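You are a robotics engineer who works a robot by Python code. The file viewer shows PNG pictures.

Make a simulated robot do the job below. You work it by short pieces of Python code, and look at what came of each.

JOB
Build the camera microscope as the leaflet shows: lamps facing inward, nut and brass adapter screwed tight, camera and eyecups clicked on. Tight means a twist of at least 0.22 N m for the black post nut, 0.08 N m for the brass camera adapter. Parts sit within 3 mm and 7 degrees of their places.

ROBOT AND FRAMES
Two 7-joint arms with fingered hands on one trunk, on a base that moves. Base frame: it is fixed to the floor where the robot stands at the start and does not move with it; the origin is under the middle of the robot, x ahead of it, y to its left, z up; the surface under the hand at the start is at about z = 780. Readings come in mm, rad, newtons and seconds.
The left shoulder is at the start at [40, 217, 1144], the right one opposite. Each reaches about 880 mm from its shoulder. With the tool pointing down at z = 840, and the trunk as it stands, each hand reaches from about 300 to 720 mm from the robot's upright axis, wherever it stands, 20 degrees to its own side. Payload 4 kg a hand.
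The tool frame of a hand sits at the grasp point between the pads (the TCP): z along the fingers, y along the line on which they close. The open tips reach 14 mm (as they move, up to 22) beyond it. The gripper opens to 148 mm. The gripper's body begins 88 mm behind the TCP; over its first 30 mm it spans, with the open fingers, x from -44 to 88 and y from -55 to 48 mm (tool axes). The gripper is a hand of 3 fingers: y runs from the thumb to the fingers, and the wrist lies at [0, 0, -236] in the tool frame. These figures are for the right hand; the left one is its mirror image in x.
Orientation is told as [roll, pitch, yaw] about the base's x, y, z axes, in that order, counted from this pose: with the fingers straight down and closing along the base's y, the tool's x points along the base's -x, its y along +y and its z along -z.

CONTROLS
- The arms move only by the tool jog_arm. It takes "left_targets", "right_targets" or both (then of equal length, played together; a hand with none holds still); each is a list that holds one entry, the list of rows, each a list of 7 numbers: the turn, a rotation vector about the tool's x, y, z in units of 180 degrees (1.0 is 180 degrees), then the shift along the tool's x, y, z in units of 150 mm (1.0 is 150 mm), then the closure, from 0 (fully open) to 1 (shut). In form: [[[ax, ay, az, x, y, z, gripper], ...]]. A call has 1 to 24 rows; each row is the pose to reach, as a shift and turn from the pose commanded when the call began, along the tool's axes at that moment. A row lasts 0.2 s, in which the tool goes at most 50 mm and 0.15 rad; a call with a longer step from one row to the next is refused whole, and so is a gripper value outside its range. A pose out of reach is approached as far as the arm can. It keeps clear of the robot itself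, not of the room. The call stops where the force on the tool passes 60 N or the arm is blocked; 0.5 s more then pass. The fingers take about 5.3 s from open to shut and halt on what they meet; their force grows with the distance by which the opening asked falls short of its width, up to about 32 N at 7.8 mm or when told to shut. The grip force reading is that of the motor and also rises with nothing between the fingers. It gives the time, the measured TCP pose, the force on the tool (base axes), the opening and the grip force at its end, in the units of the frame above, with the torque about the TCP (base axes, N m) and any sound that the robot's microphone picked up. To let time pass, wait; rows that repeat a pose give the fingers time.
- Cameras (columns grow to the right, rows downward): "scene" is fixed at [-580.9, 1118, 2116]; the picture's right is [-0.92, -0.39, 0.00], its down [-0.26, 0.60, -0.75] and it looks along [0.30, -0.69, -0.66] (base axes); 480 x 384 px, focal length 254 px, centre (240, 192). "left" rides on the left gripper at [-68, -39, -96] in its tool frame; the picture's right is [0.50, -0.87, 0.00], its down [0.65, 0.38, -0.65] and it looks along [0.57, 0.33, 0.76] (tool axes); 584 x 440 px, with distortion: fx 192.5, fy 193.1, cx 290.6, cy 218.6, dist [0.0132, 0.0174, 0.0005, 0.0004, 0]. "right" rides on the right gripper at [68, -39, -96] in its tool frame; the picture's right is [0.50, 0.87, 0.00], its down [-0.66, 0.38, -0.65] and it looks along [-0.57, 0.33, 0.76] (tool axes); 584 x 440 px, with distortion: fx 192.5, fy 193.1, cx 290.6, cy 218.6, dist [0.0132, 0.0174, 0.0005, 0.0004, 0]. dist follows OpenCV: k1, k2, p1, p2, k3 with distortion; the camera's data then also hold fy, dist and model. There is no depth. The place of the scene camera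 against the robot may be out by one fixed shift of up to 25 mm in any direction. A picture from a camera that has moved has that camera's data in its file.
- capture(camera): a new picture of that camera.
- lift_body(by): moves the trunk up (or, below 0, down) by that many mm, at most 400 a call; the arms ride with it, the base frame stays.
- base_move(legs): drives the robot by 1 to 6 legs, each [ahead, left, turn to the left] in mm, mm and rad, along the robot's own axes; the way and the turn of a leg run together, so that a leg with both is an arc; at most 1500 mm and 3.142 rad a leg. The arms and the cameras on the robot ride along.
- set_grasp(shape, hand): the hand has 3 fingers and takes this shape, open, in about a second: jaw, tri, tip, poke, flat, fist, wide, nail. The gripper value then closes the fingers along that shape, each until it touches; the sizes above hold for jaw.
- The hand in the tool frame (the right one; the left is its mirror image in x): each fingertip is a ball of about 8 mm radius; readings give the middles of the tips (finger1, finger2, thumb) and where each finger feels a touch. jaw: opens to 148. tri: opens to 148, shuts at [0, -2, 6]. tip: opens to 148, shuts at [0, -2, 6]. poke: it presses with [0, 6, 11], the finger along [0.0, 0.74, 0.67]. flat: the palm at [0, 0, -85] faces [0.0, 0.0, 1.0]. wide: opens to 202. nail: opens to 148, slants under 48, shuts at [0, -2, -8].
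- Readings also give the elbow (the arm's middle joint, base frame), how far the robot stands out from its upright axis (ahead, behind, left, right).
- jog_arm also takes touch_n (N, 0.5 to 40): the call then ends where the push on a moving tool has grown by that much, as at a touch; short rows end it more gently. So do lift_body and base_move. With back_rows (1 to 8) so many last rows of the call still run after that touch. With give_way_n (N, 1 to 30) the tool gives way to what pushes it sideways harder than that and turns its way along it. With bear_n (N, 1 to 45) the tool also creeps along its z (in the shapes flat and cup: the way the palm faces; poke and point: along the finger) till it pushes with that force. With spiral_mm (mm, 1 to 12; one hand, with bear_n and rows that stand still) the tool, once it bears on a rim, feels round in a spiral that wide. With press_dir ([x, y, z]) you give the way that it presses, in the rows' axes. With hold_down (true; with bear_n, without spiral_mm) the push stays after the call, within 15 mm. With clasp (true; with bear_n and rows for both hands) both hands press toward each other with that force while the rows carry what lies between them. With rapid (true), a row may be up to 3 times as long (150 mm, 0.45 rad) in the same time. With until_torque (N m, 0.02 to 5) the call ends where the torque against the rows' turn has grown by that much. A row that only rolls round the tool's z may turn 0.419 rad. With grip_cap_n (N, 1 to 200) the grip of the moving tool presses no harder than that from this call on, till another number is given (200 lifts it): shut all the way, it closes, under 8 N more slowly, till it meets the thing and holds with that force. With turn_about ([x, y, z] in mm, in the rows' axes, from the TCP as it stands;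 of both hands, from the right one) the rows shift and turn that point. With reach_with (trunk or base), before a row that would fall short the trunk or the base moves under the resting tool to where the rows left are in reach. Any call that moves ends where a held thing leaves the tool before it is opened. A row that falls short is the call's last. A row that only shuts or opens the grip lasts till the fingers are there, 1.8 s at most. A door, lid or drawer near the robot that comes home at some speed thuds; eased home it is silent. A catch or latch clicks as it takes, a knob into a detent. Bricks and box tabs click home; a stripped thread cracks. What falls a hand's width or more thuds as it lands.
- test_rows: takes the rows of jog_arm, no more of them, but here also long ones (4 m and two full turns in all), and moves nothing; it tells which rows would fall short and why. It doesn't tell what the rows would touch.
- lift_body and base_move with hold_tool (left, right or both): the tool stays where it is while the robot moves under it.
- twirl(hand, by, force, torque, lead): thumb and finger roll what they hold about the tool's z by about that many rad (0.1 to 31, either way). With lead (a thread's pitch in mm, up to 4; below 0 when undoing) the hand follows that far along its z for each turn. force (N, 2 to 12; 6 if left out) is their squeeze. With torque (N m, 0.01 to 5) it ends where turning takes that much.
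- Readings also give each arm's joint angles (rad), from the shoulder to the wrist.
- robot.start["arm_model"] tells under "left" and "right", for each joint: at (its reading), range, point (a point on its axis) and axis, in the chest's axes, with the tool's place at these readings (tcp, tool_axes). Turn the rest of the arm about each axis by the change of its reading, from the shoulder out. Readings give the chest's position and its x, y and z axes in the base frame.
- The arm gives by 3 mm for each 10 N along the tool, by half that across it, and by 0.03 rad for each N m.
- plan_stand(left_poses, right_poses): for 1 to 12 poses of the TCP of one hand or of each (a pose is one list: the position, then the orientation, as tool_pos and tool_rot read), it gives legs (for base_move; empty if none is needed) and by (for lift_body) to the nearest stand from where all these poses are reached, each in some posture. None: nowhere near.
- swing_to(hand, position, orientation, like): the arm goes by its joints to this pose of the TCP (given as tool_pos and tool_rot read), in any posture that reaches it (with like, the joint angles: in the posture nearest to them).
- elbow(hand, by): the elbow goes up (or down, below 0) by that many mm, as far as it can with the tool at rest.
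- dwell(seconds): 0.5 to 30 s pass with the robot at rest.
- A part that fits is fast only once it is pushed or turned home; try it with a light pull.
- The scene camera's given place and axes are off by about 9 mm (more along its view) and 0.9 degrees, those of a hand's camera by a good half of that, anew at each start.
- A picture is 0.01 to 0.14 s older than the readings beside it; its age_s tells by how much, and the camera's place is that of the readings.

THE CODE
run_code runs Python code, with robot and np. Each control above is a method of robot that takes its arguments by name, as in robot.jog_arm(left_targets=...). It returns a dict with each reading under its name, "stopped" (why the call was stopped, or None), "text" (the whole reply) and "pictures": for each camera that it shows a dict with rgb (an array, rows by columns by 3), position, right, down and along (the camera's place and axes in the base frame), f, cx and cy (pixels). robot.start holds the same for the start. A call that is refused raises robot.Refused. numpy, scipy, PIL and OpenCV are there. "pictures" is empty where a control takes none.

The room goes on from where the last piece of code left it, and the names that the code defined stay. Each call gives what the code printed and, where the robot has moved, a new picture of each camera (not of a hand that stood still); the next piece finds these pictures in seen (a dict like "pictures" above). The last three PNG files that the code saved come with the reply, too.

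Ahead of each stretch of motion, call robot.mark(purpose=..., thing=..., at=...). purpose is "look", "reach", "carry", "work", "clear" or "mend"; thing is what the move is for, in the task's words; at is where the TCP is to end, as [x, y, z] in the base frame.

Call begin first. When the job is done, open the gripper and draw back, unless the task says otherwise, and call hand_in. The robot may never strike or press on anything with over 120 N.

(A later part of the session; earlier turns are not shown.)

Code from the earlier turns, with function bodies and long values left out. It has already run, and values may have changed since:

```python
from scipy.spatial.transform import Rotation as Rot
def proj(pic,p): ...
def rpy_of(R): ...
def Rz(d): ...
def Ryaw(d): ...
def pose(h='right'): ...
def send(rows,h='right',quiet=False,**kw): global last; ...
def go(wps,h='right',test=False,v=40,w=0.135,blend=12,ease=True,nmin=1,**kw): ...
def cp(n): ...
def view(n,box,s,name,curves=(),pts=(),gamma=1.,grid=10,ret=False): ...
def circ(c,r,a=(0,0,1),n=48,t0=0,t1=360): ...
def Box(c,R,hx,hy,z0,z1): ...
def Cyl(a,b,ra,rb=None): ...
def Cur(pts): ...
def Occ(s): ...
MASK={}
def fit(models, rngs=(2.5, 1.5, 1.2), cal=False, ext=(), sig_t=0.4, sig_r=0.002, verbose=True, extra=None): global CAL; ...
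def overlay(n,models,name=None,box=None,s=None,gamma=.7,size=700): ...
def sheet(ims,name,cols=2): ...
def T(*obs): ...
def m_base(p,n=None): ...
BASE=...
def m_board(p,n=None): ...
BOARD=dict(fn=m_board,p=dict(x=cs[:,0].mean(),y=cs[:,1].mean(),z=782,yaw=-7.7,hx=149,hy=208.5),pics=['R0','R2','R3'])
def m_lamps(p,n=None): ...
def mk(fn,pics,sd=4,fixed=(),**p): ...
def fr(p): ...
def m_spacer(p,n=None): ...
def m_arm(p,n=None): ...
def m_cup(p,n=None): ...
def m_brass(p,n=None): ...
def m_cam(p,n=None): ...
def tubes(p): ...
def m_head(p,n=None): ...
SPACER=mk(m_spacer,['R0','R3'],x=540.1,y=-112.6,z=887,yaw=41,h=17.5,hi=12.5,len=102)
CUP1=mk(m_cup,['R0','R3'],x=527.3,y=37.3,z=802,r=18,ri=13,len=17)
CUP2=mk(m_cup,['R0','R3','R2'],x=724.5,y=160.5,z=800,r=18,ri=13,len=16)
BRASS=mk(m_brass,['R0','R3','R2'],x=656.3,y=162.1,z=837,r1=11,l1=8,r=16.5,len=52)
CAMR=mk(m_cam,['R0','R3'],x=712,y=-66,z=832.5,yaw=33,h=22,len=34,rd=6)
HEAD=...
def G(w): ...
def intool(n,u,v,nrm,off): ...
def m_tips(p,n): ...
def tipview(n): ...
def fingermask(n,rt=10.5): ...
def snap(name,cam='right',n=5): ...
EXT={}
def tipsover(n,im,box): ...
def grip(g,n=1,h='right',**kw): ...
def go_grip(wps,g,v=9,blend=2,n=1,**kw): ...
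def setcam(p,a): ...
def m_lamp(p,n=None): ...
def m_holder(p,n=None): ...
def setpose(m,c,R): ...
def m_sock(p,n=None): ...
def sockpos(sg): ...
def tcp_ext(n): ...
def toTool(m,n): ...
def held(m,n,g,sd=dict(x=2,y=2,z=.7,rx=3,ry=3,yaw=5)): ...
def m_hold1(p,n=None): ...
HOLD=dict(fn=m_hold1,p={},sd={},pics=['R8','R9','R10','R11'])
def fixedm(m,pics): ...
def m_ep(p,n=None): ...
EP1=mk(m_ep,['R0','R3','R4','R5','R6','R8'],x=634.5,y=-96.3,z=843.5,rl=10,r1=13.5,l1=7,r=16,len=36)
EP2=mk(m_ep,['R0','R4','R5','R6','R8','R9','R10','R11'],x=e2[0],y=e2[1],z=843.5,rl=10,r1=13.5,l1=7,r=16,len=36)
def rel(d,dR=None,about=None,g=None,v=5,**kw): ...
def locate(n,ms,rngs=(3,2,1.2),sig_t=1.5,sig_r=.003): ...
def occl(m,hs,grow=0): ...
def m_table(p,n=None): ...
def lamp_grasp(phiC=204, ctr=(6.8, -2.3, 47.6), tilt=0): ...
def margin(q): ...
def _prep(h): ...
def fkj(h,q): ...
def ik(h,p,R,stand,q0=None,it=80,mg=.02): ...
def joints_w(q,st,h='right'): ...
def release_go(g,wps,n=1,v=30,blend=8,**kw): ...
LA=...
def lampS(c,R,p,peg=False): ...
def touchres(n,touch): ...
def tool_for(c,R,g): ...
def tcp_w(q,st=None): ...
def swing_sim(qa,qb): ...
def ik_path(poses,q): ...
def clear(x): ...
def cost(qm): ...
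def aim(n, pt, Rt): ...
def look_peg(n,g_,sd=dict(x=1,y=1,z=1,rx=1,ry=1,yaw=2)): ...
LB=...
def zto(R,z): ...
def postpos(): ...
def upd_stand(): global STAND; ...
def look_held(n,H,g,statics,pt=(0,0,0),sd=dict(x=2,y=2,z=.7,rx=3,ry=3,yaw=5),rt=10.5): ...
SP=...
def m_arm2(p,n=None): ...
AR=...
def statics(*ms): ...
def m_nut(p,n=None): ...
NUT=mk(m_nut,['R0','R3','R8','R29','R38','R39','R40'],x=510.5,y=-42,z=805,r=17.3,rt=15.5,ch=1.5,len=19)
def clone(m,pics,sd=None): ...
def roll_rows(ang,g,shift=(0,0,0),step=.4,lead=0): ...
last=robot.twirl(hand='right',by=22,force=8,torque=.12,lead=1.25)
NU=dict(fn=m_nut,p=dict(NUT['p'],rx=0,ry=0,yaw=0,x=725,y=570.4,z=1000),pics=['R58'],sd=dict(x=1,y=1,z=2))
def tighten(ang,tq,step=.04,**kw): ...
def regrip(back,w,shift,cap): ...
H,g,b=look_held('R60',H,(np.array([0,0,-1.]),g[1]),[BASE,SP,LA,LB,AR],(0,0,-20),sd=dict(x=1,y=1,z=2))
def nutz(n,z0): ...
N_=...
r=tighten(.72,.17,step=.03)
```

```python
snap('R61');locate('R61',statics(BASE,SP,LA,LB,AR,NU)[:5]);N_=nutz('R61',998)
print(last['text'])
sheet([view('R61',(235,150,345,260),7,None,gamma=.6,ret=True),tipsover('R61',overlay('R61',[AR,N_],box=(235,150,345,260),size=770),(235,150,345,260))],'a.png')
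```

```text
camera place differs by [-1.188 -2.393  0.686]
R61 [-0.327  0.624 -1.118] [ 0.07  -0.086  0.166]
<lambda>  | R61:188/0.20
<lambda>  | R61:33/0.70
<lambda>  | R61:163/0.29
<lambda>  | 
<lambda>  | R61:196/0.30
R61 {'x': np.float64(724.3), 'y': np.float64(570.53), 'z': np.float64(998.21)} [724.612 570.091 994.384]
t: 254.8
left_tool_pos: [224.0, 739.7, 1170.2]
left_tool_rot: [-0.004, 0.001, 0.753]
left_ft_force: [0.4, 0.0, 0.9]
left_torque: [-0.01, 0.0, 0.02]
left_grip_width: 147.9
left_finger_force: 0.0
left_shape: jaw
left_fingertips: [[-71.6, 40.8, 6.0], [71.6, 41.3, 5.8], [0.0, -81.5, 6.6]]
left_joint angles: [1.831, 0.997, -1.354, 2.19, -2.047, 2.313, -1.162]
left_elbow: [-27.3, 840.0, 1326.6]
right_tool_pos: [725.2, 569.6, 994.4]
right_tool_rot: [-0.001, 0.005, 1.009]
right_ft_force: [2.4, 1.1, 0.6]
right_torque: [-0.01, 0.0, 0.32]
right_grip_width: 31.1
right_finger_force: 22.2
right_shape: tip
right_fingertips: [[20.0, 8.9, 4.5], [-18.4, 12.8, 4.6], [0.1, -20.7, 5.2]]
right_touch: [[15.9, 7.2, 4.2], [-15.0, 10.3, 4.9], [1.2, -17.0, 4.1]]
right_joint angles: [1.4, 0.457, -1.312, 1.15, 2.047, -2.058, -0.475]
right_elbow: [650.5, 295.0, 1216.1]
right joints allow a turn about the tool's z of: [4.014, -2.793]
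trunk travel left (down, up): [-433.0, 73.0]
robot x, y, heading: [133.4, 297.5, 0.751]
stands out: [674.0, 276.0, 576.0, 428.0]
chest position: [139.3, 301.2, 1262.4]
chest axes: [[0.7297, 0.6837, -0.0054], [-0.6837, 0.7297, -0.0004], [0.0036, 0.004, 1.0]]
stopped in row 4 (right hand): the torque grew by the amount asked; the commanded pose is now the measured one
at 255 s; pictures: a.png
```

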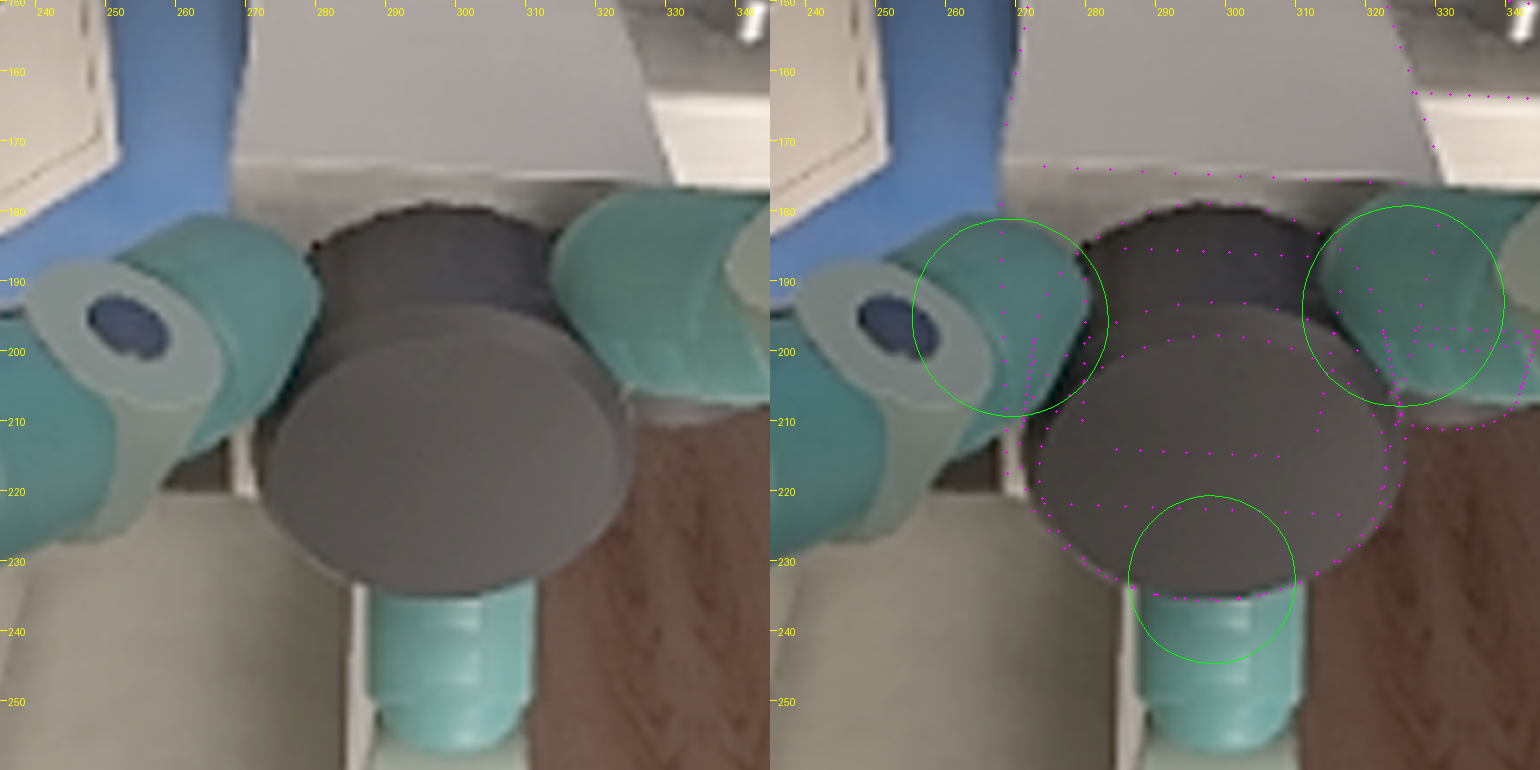

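```python
NU['p'].update(x=724.9,y=570.3,z=998.1)
p,R=pose()
robot.mark(purpose="clear",thing="black post nut",at=[715,550,1045])
release_go(G(52),[(p+[0,0,30],R,None),((715,545,1045),Ryaw(64),G(80))],v=22)
snap('R62');locate('R62',statics(BASE,SP,LA,LB,AR,NU)[:3]+[BOARD]);A2=clone(AR,['R62'],dict(x=2,y=2,yaw=2,rx=1,ry=1));fit([occl(A2,[NU])],rngs=(2,1.2))
ims=[]
for n in ('R4','R5','R8','R17','R22','R29'):
    if n=='R22': locate(n,[BOARD,SPACER,CAMR,EP1,EP2,NUT])
    uv=proj(cp(n),[728,34,850])[0];h=192*80/np.linalg.norm(cp(n)['position']-[728,34,850])*1.25
    ims.append(view(n,(uv[0]-h,uv[1]-h,uv[0]+h,uv[1]+h),250/h,None,gamma=.7,ret=True,grid=20))
sheet(ims,'a.png',3)
view('R59',(150,100,320,230),7,'b.png',gamma=1.2)
```

```text
t 257.3 stop: None | pos [715.5, 544.1, 1046.1] rot deg [ 0.   -0.34 63.6 ] | F [0.9, -0.8, 0.1] T [0.0, 0.01, -0.02] | w 79.9 gf 0.1 
  tips [[42.3, 23.8, 6.4], [-42.2, 23.5, 5.6], [0.2, -48.1, 4.9]] q [1.484, 0.55, -1.33, 1.325, 2.19, -2.15, -0.428]
  > right joints allow a turn about the tool's z of: [4.014, -2.967]
R62 [ 0.776  0.982 -0.912] [-0.001  0.411  0.078]
<lambda>  | R62:202/0.22
<lambda>  | R62:37/0.12
<lambda>  | R62:172/0.24
m_board  | 
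<lambda> x=726.8±0.1, y=569.7±0.1, yaw=174.2±0.1, rx=0.2±0.1, ry=-0.3±0.1 | R62:307/0.19
R22 [-0.934 -0.719 -0.446] [-0.032  0.226 -0.096]
m_board  | R22:105/0.10
m_spacer  | R22:140/0.18
m_cam  | R22:125/0.30
m_ep  | R22:221/0.10
m_ep  | R22:204/0.12
m_nut  | R22:79/0.11
at 257 s; pictures: scene, right, a.png, b.png
```

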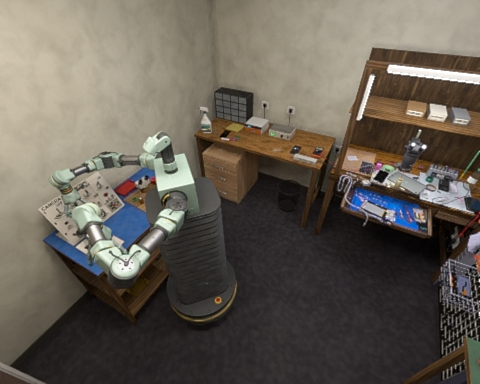

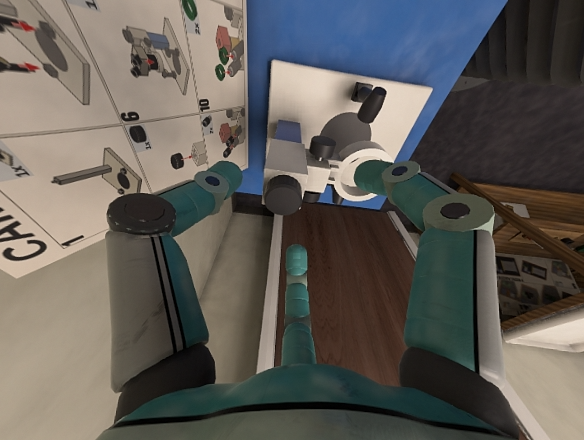

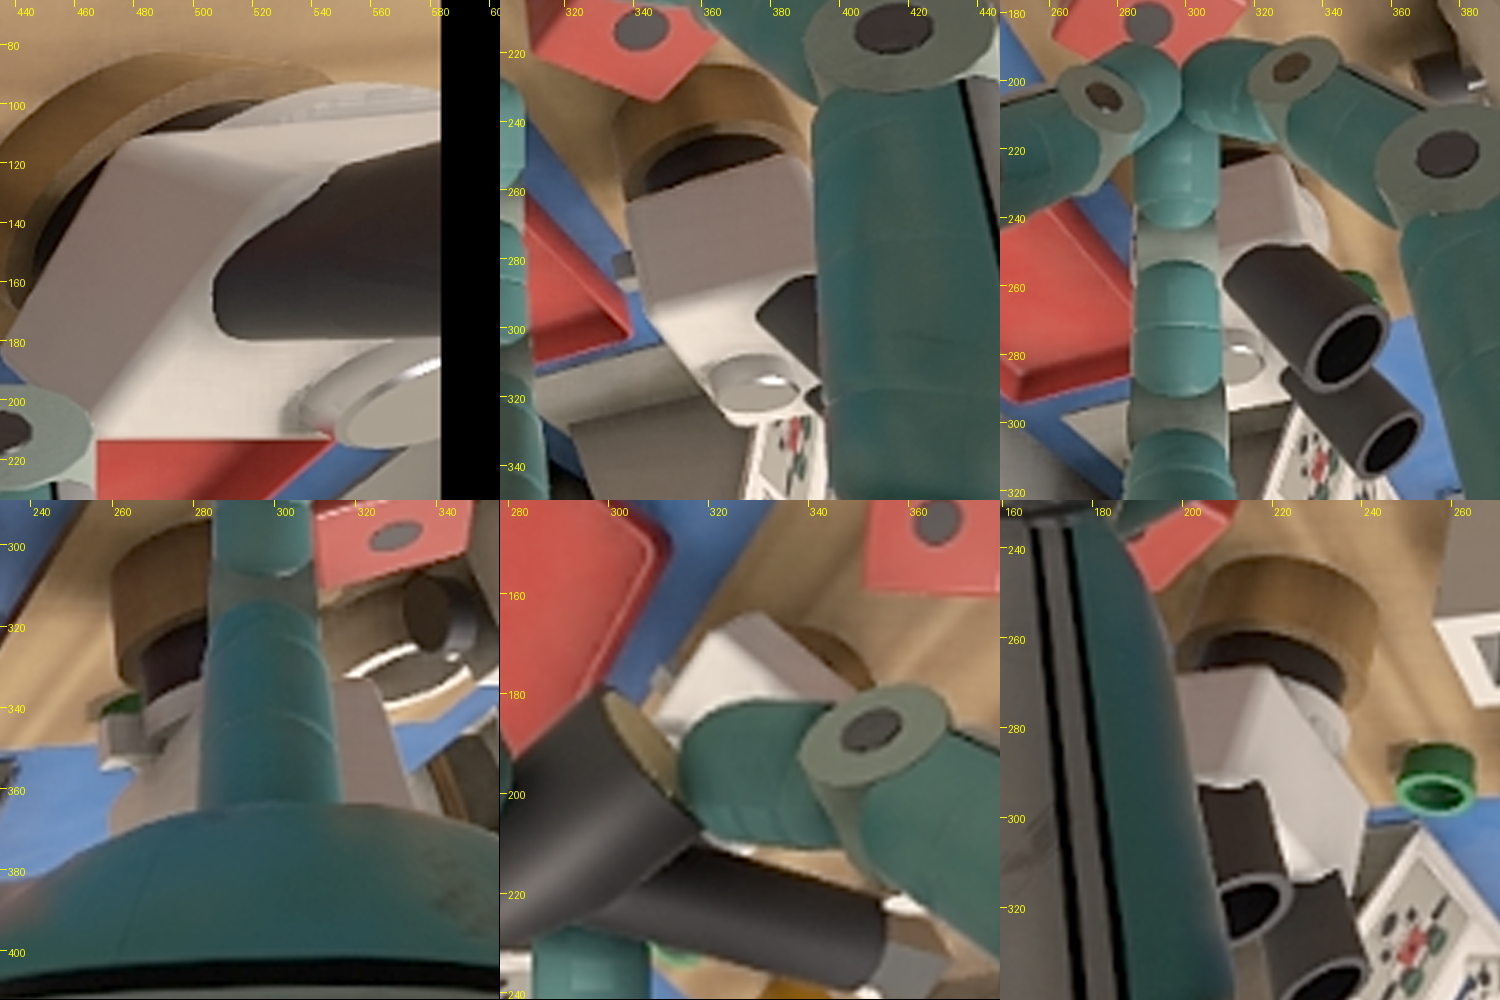

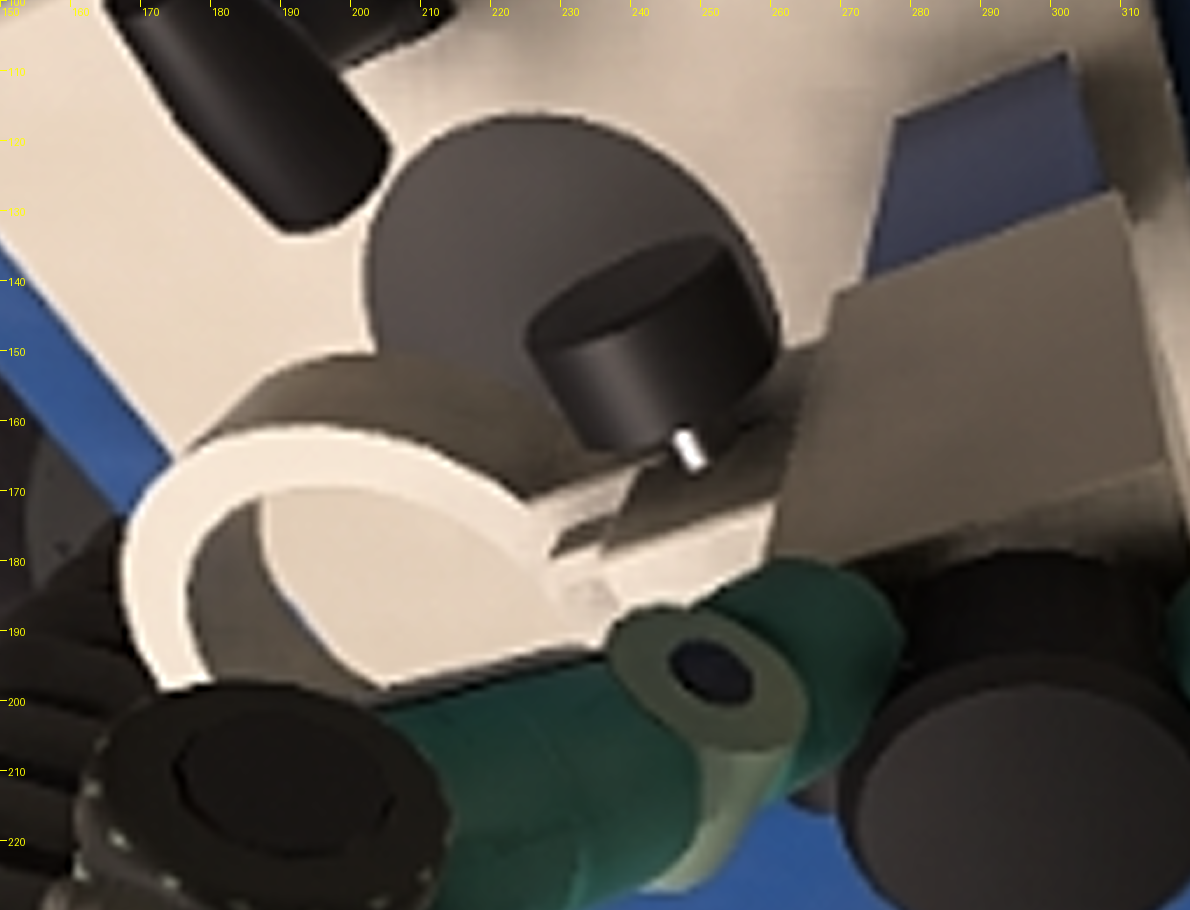

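```python
HEAD['p']['z']+=1;HEAD['pics']=['R0','R2','R3','R4','R5','R8','R29','R38'];HEAD.pop('p0',None);fit([HEAD],rngs=(3,2,1.5,1.2))
c,R,L=fr(HEAD['p']);Rg=Ryaw(HEAD['p']['yaw']+150);pg=L(-11,0,-14+6);print(pg)
W=[((690,350,1030),Ryaw(95),G(120)),(pg+[-5,45,105],Rg,None),(pg+[0,0,72],Rg,None)]
t=go(W+[(pg,None,None)],test=True)
if 'every row' in t['text']:
    robot.mark(purpose="reach",thing="microscope head",at=pg.tolist())
    go(W,v=45,blend=18)
    snap('R63');locate('R63',[occl(BOARD,[HEAD]),HEAD,CAMR,CUP2,BRASS,EP1]);print(tcp_ext('R63')[0]-pg)
    overlay('R63',[HEAD],'a.png',box=(220,100,380,260),size=1200)
```

```text
m_head x=732.1±0.1, y=37.2±0.0, z=882.9±0.1, yaw=-8.0±0.1, bx=-0.1±0.1, hx=29.2±0.1, hy=46.6±0.1, hz=35.4±0.1, sx=12.3±0.1, sz=4.3±0.1, sr=13.7±0.1, tx=-34.1±0.1, ty=30.2±0.1, tz=30.5±0.1, tilt=33.2±0.2, to=14.1±0.1, ti=13.5±0.1, z0=786.6±0.1, z1=816.7±0.1, hr=35.9±0.1 | R0:290/0.34 R2:118/0.16 R3:385/0.47 R4:149/0.29 R5:163/0.50 R8:228/0.43 R29:221/0.40 R38:76/0.21
[721.203  38.753 874.869]
17 rows: every row is in reach
right fingertips at the last pose, as now bent (base frame): [[740.0, -6.0, 868.0], [674.0, 46.0, 868.0], [751.0, 77.0, 869.0]]
t 261.4 stop: None | pos [724.1, 38.1, 946.1] rot deg [  0.11  -0.06 142.09] | F [0.2, 0.1, 0.1] T [-0.01, 0.0, 0.0] | w 117.3 gf 0.0 
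  tips [[58.7, 34.7, 4.4], [-59.6, 33.6, 5.9], [0.8, -67.7, 4.4]] q [0.857, 1.812, -1.311, 1.871, 1.962, -1.304, -2.855]
  > right joints allow a turn about the tool's z of: [6.283, -0.175]
camera place differs by [ 3.002 -3.074  1.353]
R63 [ 1.391  0.695 -1.331] [-0.134  0.576 -0.165]
<lambda>  | R63:108/0.29
m_head  | R63:331/0.47
m_cam  | R63:91/0.50
m_cup  | R63:45/0.37
m_brass  | R63:167/0.28
m_ep  | R63:76/0.20
[ 4.289  0.042 69.9  ]
at 261 s; pictures: scene, right, a.png
```

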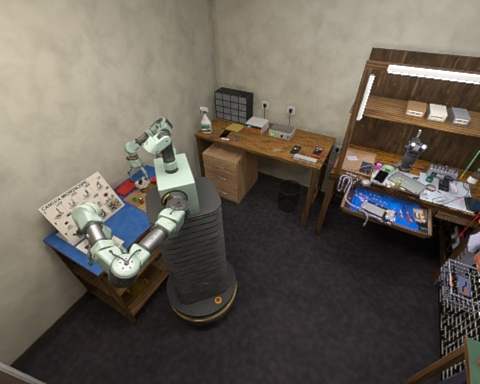

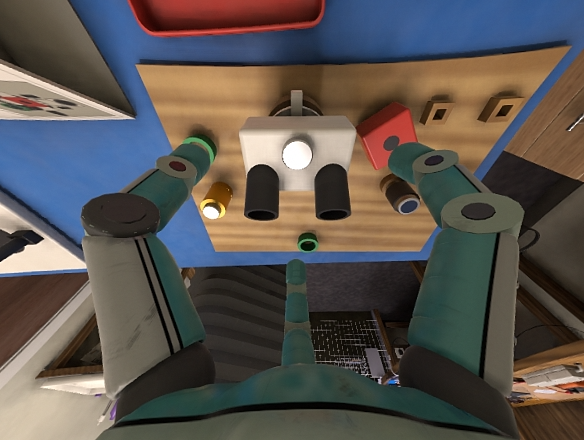

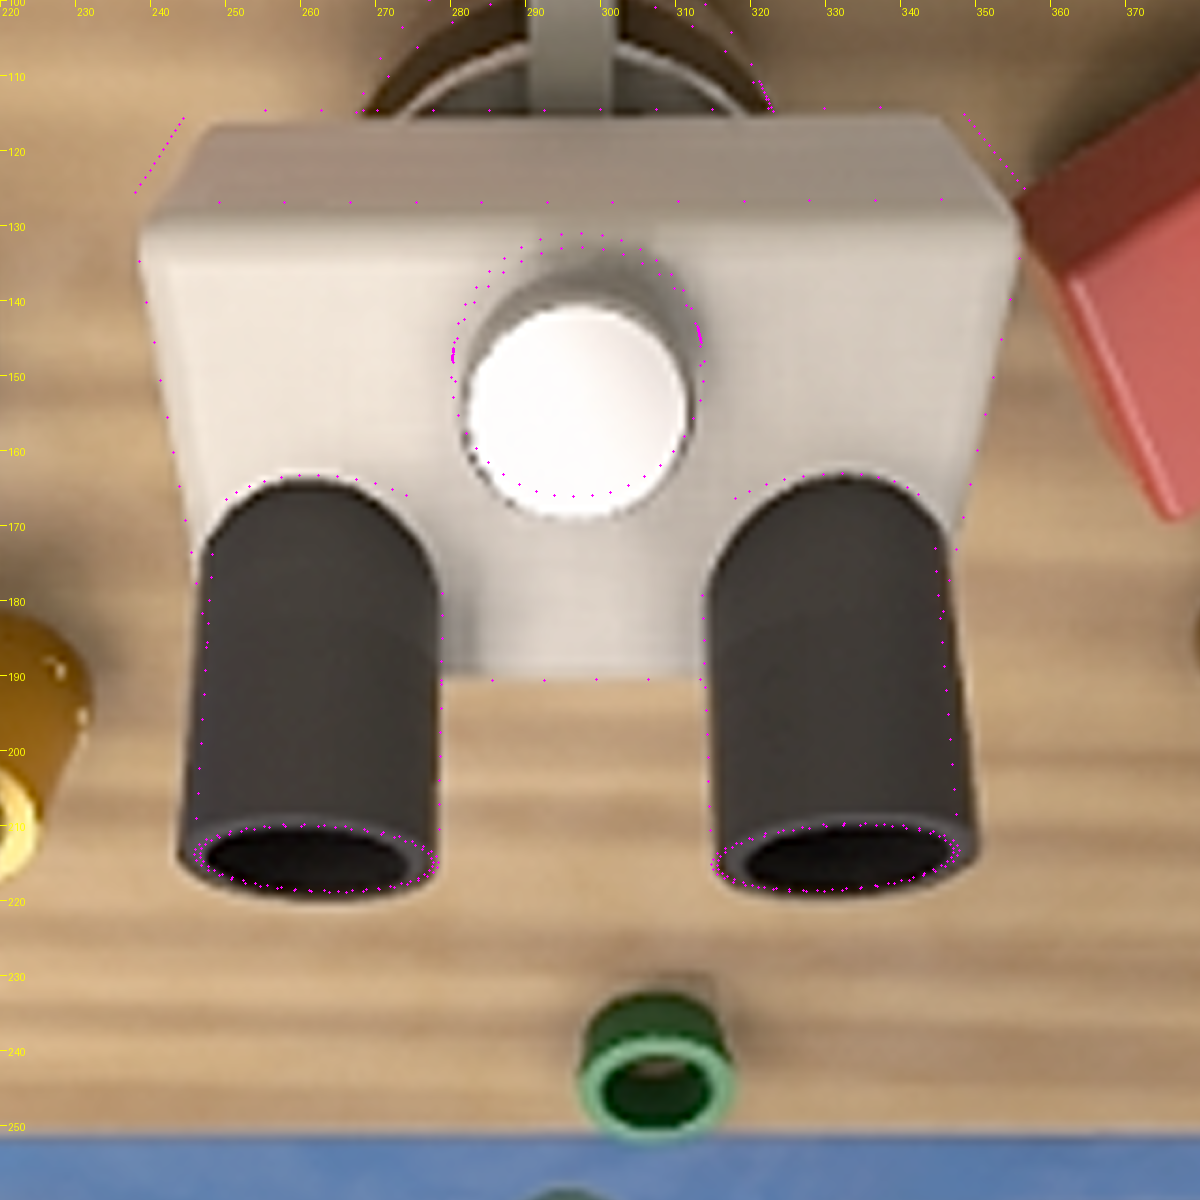

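```python
EXT['R63']=np.zeros(6);locate('R63',[occl(BOARD,[HEAD]),CAMR,CUP2,CUP1,BRASS,EP1,HOLD])
print('stub',T(('R63',297,154.7),('R3',315.5,220.8),('R5',373,320)))
print('tubeR',T(('R63',333.2,214.3),('R3',290.3,208.6),('R8',347.2,278.3)),'tubeL',T(('R63',261,214.5),('R3',341.3,203.6),('R8',358.8,306)))
print('key',T(('R5',333,279.5),('R17',257.5,340)))
view('R63',(255,80,340,165),12,'a.png',gamma=.7);view('R17',(245,290,325,370),12,'b.png',gamma=.7)
```

```text
R63 [-0.09  -0.07  -0.749] [ 0.199  0.018 -0.154]
<lambda>  | R63:111/0.10
m_cam  | R63:94/0.48
m_cup  | R63:50/0.31
m_cup  | R63:135/0.20
m_brass  | R63:168/0.20
m_ep  | R63:75/0.31
m_hold1  | R63:213/0.18
stub (array([743.1,  35.2, 893.7]), array([ 0.1, -1. ,  0.1,  0.8,  1.3, -0.7]))
tubeR (array([694.4,  10.1, 915.3]), array([-0.1,  0.3,  0.2,  0.4,  0. , -0.6])) tubeL (array([703.2,  72. , 915.2]), array([-0.2, -0.3, -0.2,  0.1,  0.3,  0.1]))
key (array([778. ,  27.6, 836.4]), array([-0. , -0.7, -0.3,  0.8]))
at 261 s; pictures: a.png, b.png
```

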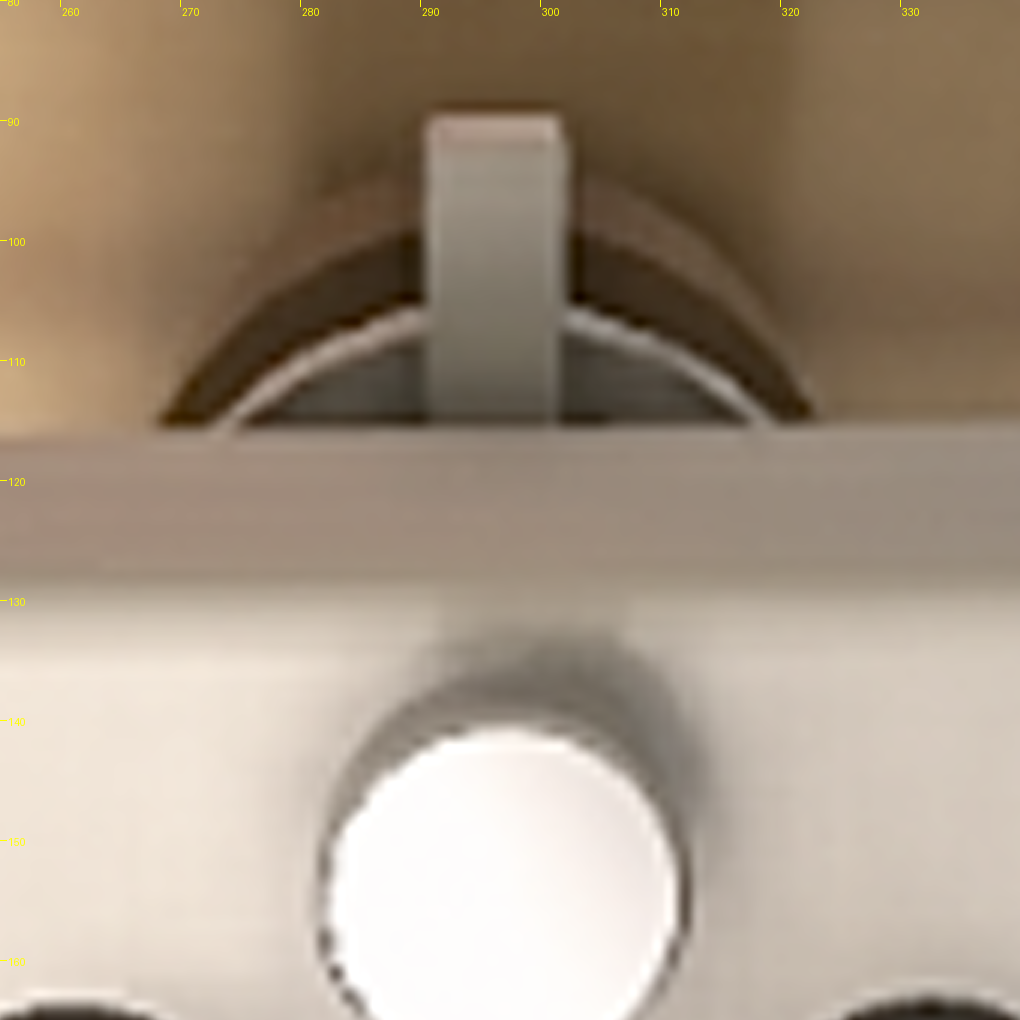

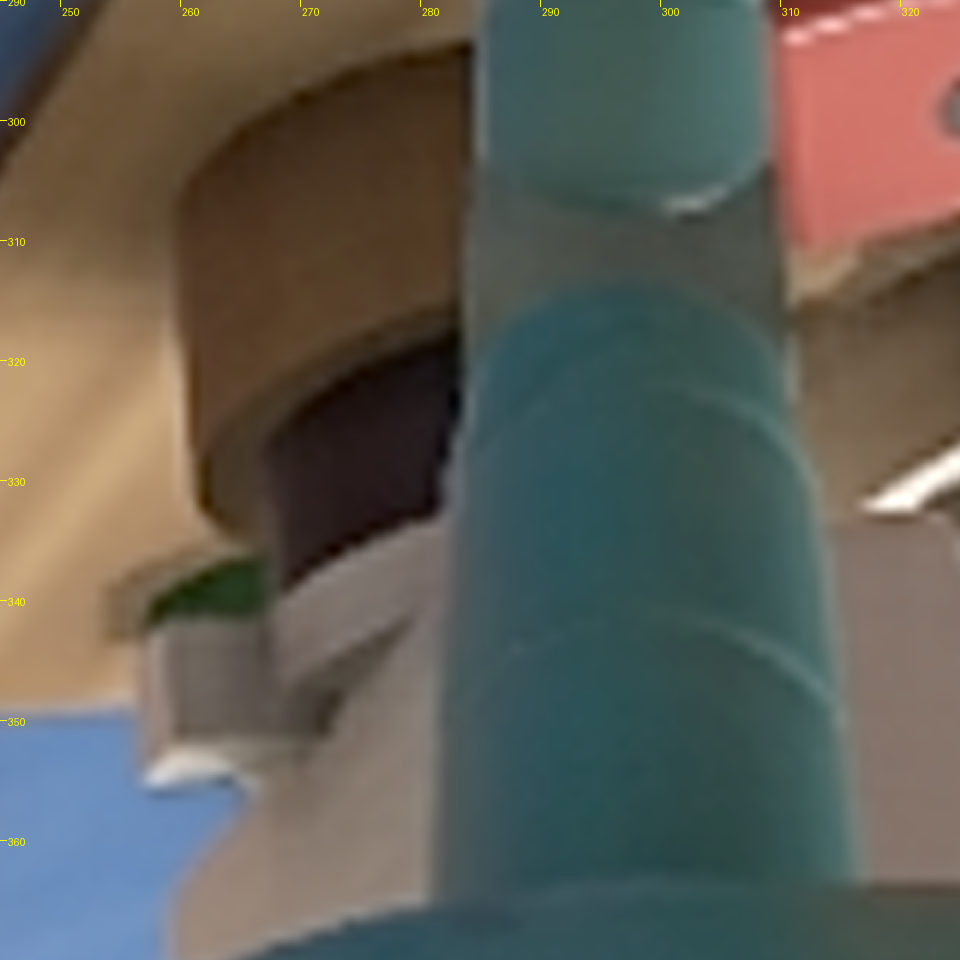

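```python
def m_head(p,n=None):
    c,R,L=fr(p); bx=Box(L(p['bx'],0,0),R,p['hx'],p['hy'],-p['hz'],0)
    S=[bx if p.get('box',0) else Occ(bx),Cyl(L(p['sx'],0,0),L(p['sx'],0,p['sz']),p['sr'])]
    tt,a=tubes(p)
    for m in tt: S+=[Cyl(m-46*a,m,p['to']),Cur(circ(m,p['ti'],a))]
    S+=[Cyl(L(0,0,-p['c0']),L(0,0,-p['c1']),p['cr']),Cyl(L(0,0,-p['bl']),L(0,0,-p['c0']),p['br']),Box(L((20+p['kx'])/2,0,0),R,(p['kx']-20)/2,p['kw'],-p['k0'],-p['k1']),Occ(Cyl(L(0,0,-p['c1']),L(0,0,-30),27))]
    if p.get('holder',1): S+=[Cyl([c[0],c[1],p['z0']],[c[0],c[1],p['z1']],p['hr'])]
    return S
HEAD=mk(m_head,['R0','R2','R3','R4','R5','R8','R17','R19','R29','R38','R63'],sd=2,fixed=('bx','hx','hy','hz','bl','z','holder','box'),holder=1,box=0,x=733.2,y=36.3,z=883,yaw=-8,bx=0,hx=28,hy=46,hz=35,sx=10,sz=10,sr=12,tx=-34.7,ty=31.2,tz=32.2,tilt=30,to=15.3,ti=12,z0=786.6,z1=816.7,hr=35.9,c0=46.5,c1=41.5,cr=34,bl=96,br=27.8,kx=46,kw=5.5,k0=46.5,k1=36.5)
MASK['R17']=MASK['R17']+[[(283,280),(313,280),(320,370),(279,370)]]
fit([HEAD],rngs=(3,2,1.5,1.2))
B_=clone(HEAD,HEAD['pics'],dict(bx=2,hx=2,hy=2,hz=2));B_['p']['box']=1;fit([B_],rngs=(2,1.5))
sheet([overlay(n,[HEAD],size=500) for n in ('R63','R3','R8','R17','R29','R2')],'a.png',3)
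```

```text
m_head x=731.9±0.0, y=36.9±0.0, yaw=-7.5±0.0, sx=10.5±0.1, sz=12.1±0.1, sr=11.6±0.0, tx=-33.6±0.0, ty=31.0±0.0, tz=32.9±0.0, tilt=29.4±0.1, to=14.8±0.0, ti=11.7±0.1, z0=787.0±0.1, z1=817.1±0.1, hr=35.8±0.0, c0=45.9±0.1, c1=45.8±0.1, cr=34.1±0.1, br=26.7±0.1, kx=45.9±0.1, kw=5.2±0.1, k0=44.9±0.2, k1=37.0±0.2 | R0:261/0.20 R2:87/0.34 R3:377/0.19 R4:144/0.24 R5:175/0.30 R8:281/0.20 R17:112/0.16 R19:35/0.10 R29:254/0.20 R38:77/0.21 R63:443/0.21
m_head bx=-0.6±0.1, hx=28.1±0.1, hy=46.4±0.1, hz=35.7±0.1 | R0:345/0.20 R2:140/0.40 R3:446/0.20 R4:178/0.30 R5:240/0.40 R8:309/0.20 R17:142/0.20 R19:36/0.15 R29:299/0.20 R38:107/0.20 R63:504/0.20
at 261 s; pictures: a.png
```

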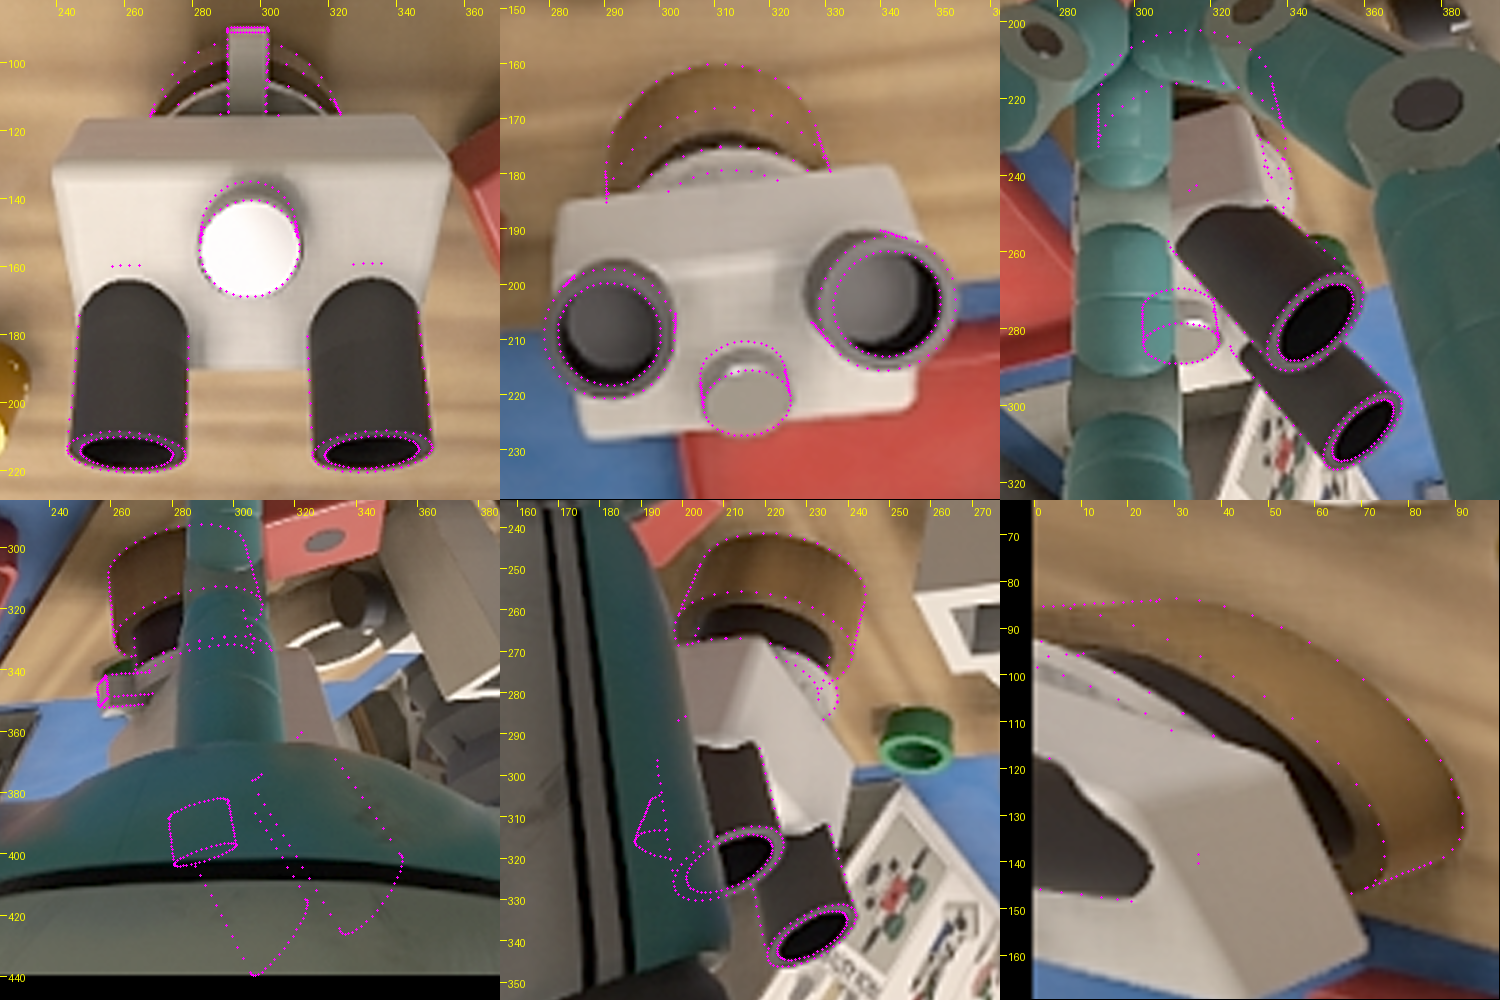

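```python
HEAD['p'].update(c1=41.5,c0=46.2,br=27.6,hx=28,hy=46.2,bx=-.4)
c,R,L=fr(HEAD['p']);Rg=Ryaw(HEAD['p']['yaw']+150);pg=L(-10,0,-15+6)
a,A=aim('R63',pg,Rg)
go([(a+[0,0,52],A,None),(a+[0,0,10],A,None)],v=18,blend=3)
snap('R64');locate('R64',[occl(BOARD,[HEAD]),HEAD,CUP2,CUP1,BRASS,EP1,HOLD]);print(tcp_ext('R64')[0]-pg)
a,A=aim('R64',pg,Rg)
go_grip([(a,A,None)],1,n=3,v=5,grip_cap_n=20)
snap('R65');locate('R65',[occl(BOARD,[HEAD]),CAMR,CUP2,BRASS,EP1,HOLD])
H=dict(fn=m_head,p=dict(HEAD['p'],rx=0,ry=0,holder=0),pics=['R65'],sd=dict(x=2,y=2,z=1,rx=2,ry=2,yaw=4));fit([H],rngs=(4,3,2,1.2));g=toTool(H,'R65');print(g[0])
def touches(g): return [np.round(g[1].T@(np.array(x)-g[0]),1) if x is not None and len(x)==3 else None for x in last.get('right_touch',[])]
print(touches(g))
overlay('R65',[H],'a.png',size=900)
```

```text
t 263.2 stop: None | pos [721.9, 39.7, 884.3] rot deg [  0.11  -0.17 142.44] | F [0.0, 0.3, 0.4] T [0.01, -0.02, 0.0] | w 117.3 gf 0.0 
  tips [[58.7, 34.7, 4.4], [-59.6, 33.6, 5.9], [0.8, -67.7, 4.4]] q [0.801, 1.726, -1.421, 1.817, 1.831, -1.114, -2.89]
  > right joints allow a turn about the tool's z of: [5.934, 0.0]
camera place differs by [ 2.926 -3.116 -0.087]
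R64 [-0.04   0.465  0.177] [0.177 0.088 0.045]
<lambda>  | R64:66/0.14
m_head  | R64:407/0.31
m_cup  | 
m_cup  | R64:71/0.28
m_brass  | R64:74/0.25
m_ep  | R64:4/0.38
m_hold1  | R64:179/0.19
[-0.123  1.925 10.477]
t 268.7 stop: None | pos [720.9, 38.8, 874.6] rot deg [ -0.11   0.52 142.61] | F [-1.4, 2.6, -0.3] T [0.0, 0.0, 0.02] | w 82.2 gf 20.4 
  tips [[49.9, 33.2, 6.2], [-18.8, 10.9, 5.2], [-0.3, -58.2, 5.4]] q [0.787, 1.716, -1.442, 1.812, 1.789, -1.068, -2.889]
  > right_mean force: [-1.54, 1.73, 0.07]
  > right_touch: [[47.9, 27.9, 6.3], [-14.0, 8.8, 5.2], [2.8, -54.1, 5.9]]
  > right joints allow a turn about the tool's z of: [5.76, 0.0]
camera place differs by [ 3.214 -2.584  1.5  ]
R65 [-0.011 -0.384 -1.073] [ 0.341  0.217 -0.131]
<lambda>  | R65:57/0.21
m_cam  | R65:34/0.56
m_cup  | R65:43/0.25
m_brass  | R65:30/0.23
m_ep  | 
m_hold1  | R65:151/0.19
m_head x=733.8±0.1, y=35.3±0.0, z=883.1±0.0, rx=0.9±0.1, ry=0.6±0.1, yaw=-8.8±0.1 | R65:384/0.13
[12.139 -5.441 -9.486]
[array([ 15.6, -46.6, -15. ]), array([-29.5,  -0.1, -15.2]), array([ 15.4,  47. , -15.7])]
at 269 s; pictures: scene, right, a.png
```

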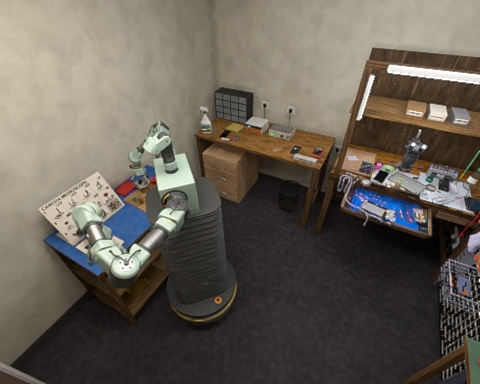

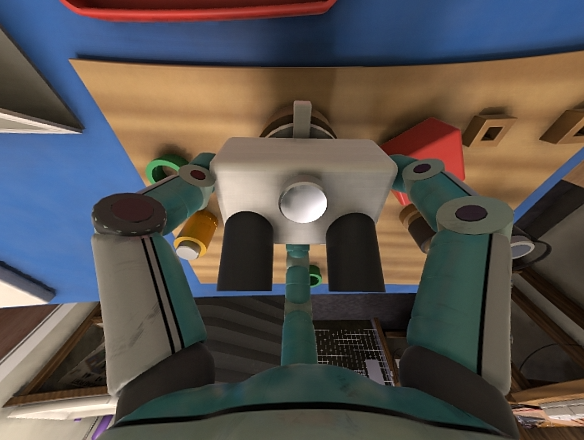

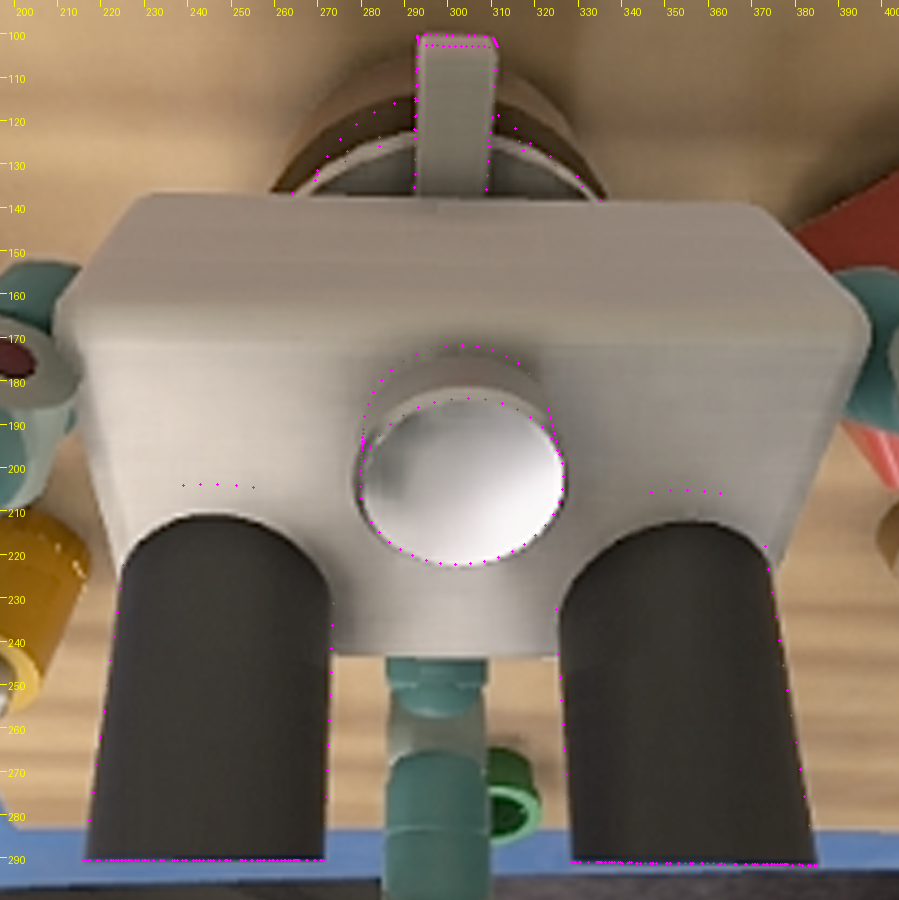

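```python
RING=fr(AR['p'])[2](100.2,0,-55)
robot.mark(purpose="carry",thing="microscope head",at=[RING[0]-13,RING[1],962])
p,R=pose();r=go([(p+[-1.3,1.3,4],R,None),(p+[-1.3,1.3,20],R,None)],v=5,blend=0)
SDH=dict(x=2,y=2,z=1.5,rx=2,ry=2,yaw=4)
H,g,b=look_held('R66',H,g,[BOARD,CAMR,CUP2,BRASS,EP1,HOLD],(0,0,-96),sd=SDH);print(touches(g))
```

```text
t 270.6 stop: None | pos [719.7, 39.0, 895.1] rot deg [  0.11   0.34 142.49] | F [0.2, 0.5, -7.4] T [0.0, 0.11, 0.03] | w 82.4 gf 19.8 
  tips [[53.1, 31.1, 6.5], [-17.3, 11.8, 5.6], [-0.3, -58.2, 5.4]] q [0.798, 1.749, -1.401, 1.845, 1.831, -1.129, -2.875]
  > right_touch: [[50.4, 26.6, 5.0], [-12.5, 8.7, 5.1], [2.2, -54.4, 5.9]]
  > right joints allow a turn about the tool's z of: [5.934, 0.0]
camera place differs by [ 2.254 -2.513  1.639]
R66 [ 0.576 -0.819 -1.728] [ 0.373  0.279 -0.053]
<lambda>  | R66:61/0.27
<lambda>  | R66:31/0.42
<lambda>  | R66:51/0.21
<lambda>  | R66:66/0.23
<lambda>  | R66:3/0.32
<lambda>  | R66:197/0.18
m_head x=734.3±0.1, y=34.4±0.0, z=902.2±0.0, rx=1.4±0.1, ry=2.1±0.1, yaw=-7.3±0.1 | R66:363/0.30
in hand [13.405 -5.605 -8.814] point [730.886  36.785 806.253]
[array([ 16.2, -46.7, -12.4]), array([-29. ,   0.4, -15. ]), array([ 15.4,  47.5, -15. ])]
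at 271 s; pictures: scene, right
```

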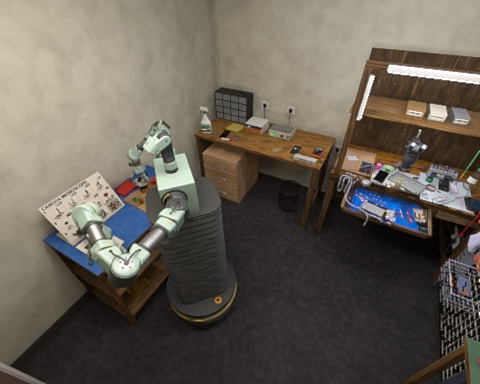

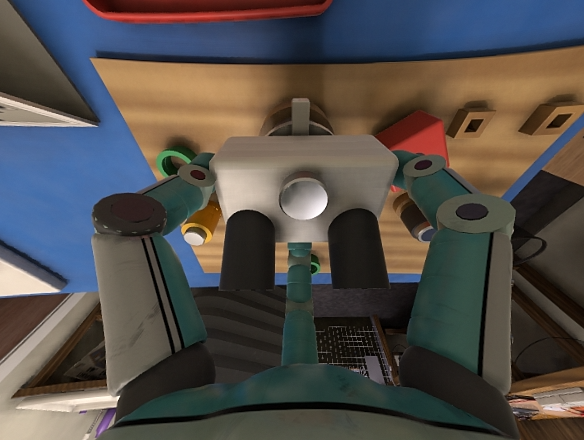

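```python
g0=g;p,R=pose();r=go([(p+[0,0,22],R,None)],v=7,grip_cap_n=24)
H,g,b=look_held('R67',H,g,[BOARD,CAMR,CUP2,BRASS,EP1,HOLD],(0,0,-96),sd=SDH);print(touches(g))
dg=np.linalg.norm(g[0]-g0[0]);da=np.degrees(Rot.from_matrix(g[1]@g0[1].T).magnitude());print(dg,da)
AR['p'].update(x=725.5,y=570,yaw=174.6,rx=0,ry=-.3);RING=fr(AR['p'])[2](100.2,0,-55)
pt,Rt=tool_for(RING+[0,0,96+25],Rz(AR['p']['yaw']-180),g);print(pt,np.degrees(rpy_of(Rt)))
p,R=pose()
W=[(p+[-10,15,50],R,None),((660,260,1030),Rt,None),(pt+[0,-60,10],Rt,None),(pt,None,None)]
t=go(W+[(pt-[0,0,75],None,None)],test=True)
if 'every row' in t['text'] and not r['stopped'] and dg<1.2 and da<1.5:
    go(W,v=32,blend=18)
    H,g,b=look_held('R68',H,g,[BASE,SP,LA,LB,AR,NU],(0,0,-96),sd=SDH);print(RING-b,touches(g))
    overlay('R68',[occl(m,[H]) for m in (BASE,SP,AR,NU)]+[H],'a.png',box=(170,0,430,300),size=1200)
```

```text
t 272.4 stop: None | pos [720.0, 38.4, 916.4] rot deg [ -0.06   0.4  142.61] | F [-0.7, -1.0, -7.5] T [0.01, 0.06, 0.0] | w 82.3 gf 24.0 
  tips [[51.9, 31.0, 6.6], [-17.3, 11.8, 5.6], [-0.3, -58.2, 5.4]] q [0.806, 1.78, -1.354, 1.871, 1.874, -1.192, -2.862]
  > right_touch: [[50.3, 27.0, 5.7], [-11.5, 8.9, 5.4], [1.5, -53.3, 6.5]]
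  > right joints allow a turn about the tool's z of: [5.934, -0.175]
camera place differs by [ 3.425 -2.725 -0.176]
R67 [ 0.35  -0.039 -1.193] [ 0.272  0.218 -0.143]
<lambda>  | R67:64/0.27
<lambda>  | R67:48/0.32
<lambda>  | R67:61/0.30
<lambda>  | R67:70/0.39
<lambda>  | R67:13/0.11
<lambda>  | R67:209/0.21
m_head x=734.6±0.1, y=34.6±0.0, z=924.2±0.0, rx=1.3±0.1, ry=1.1±0.1, yaw=-7.4±0.1 | R67:383/0.35
in hand [13.65  -5.732 -9.009] point [732.848  36.819 828.288]
[array([ 15.6, -47. , -13.4]), array([-28.7,  -0.3, -15.1]), array([ 13.7,  46.9, -16.1])]
0.33760666950693463 0.7817070130223457
[ 611.796  582.502 1035.588] [  0.266   1.728 144.47 ]
19 rows: every row is in reach
right fingertips at the last pose, as now bent (base frame): [[635.0, 528.0, 954.0], [590.0, 583.0, 953.0], [645.0, 630.0, 952.0]]
t 278.0 stop: None | pos [611.5, 583.1, 1032.9] rot deg [  0.17   1.83 144.61] | F [0.0, 0.5, -7.1] T [0.04, 0.1, 0.02] | w 81.0 gf 24.1 
  tips [[52.2, 31.6, 6.0], [-17.9, 12.2, 4.6], [-0.1, -57.2, 5.4]] q [1.382, 0.401, -1.234, 1.536, 2.231, -2.344, -1.395]
  > right_touch: [[49.1, 27.9, 5.6], [-12.9, 10.3, 5.3], [2.4, -52.9, 6.2]]
  > right joints allow a turn about the tool's z of: [5.236, -1.92]
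camera place differs by [ 3.221 -2.566 -0.635]
R68 [-1.986 -0.092 -0.224] [-0.143 -0.293  0.069]
<lambda>  | R68:174/0.41
<lambda>  | 
<lambda>  | R68:144/0.29
<lambda>  | R68:143/0.23
<lambda>  | R68:293/0.25
<lambda>  | R68:5/0.80
m_head x=622.8±0.1, y=580.2±0.0, z=1042.2±0.0, rx=-1.0±0.1, ry=-1.4±0.1, yaw=-5.2±0.1 | R68:366/0.21
in hand [12.82  -5.332 -9.038] point [625.183 578.451 946.223]
[  0.851   0.979 -22.245] [array([ 14.8, -47. , -14.3]), array([-30. ,  -0.7, -14.5]), array([ 15. ,  46.3, -15.4])]
at 278 s; pictures: scene, right, a.png
```

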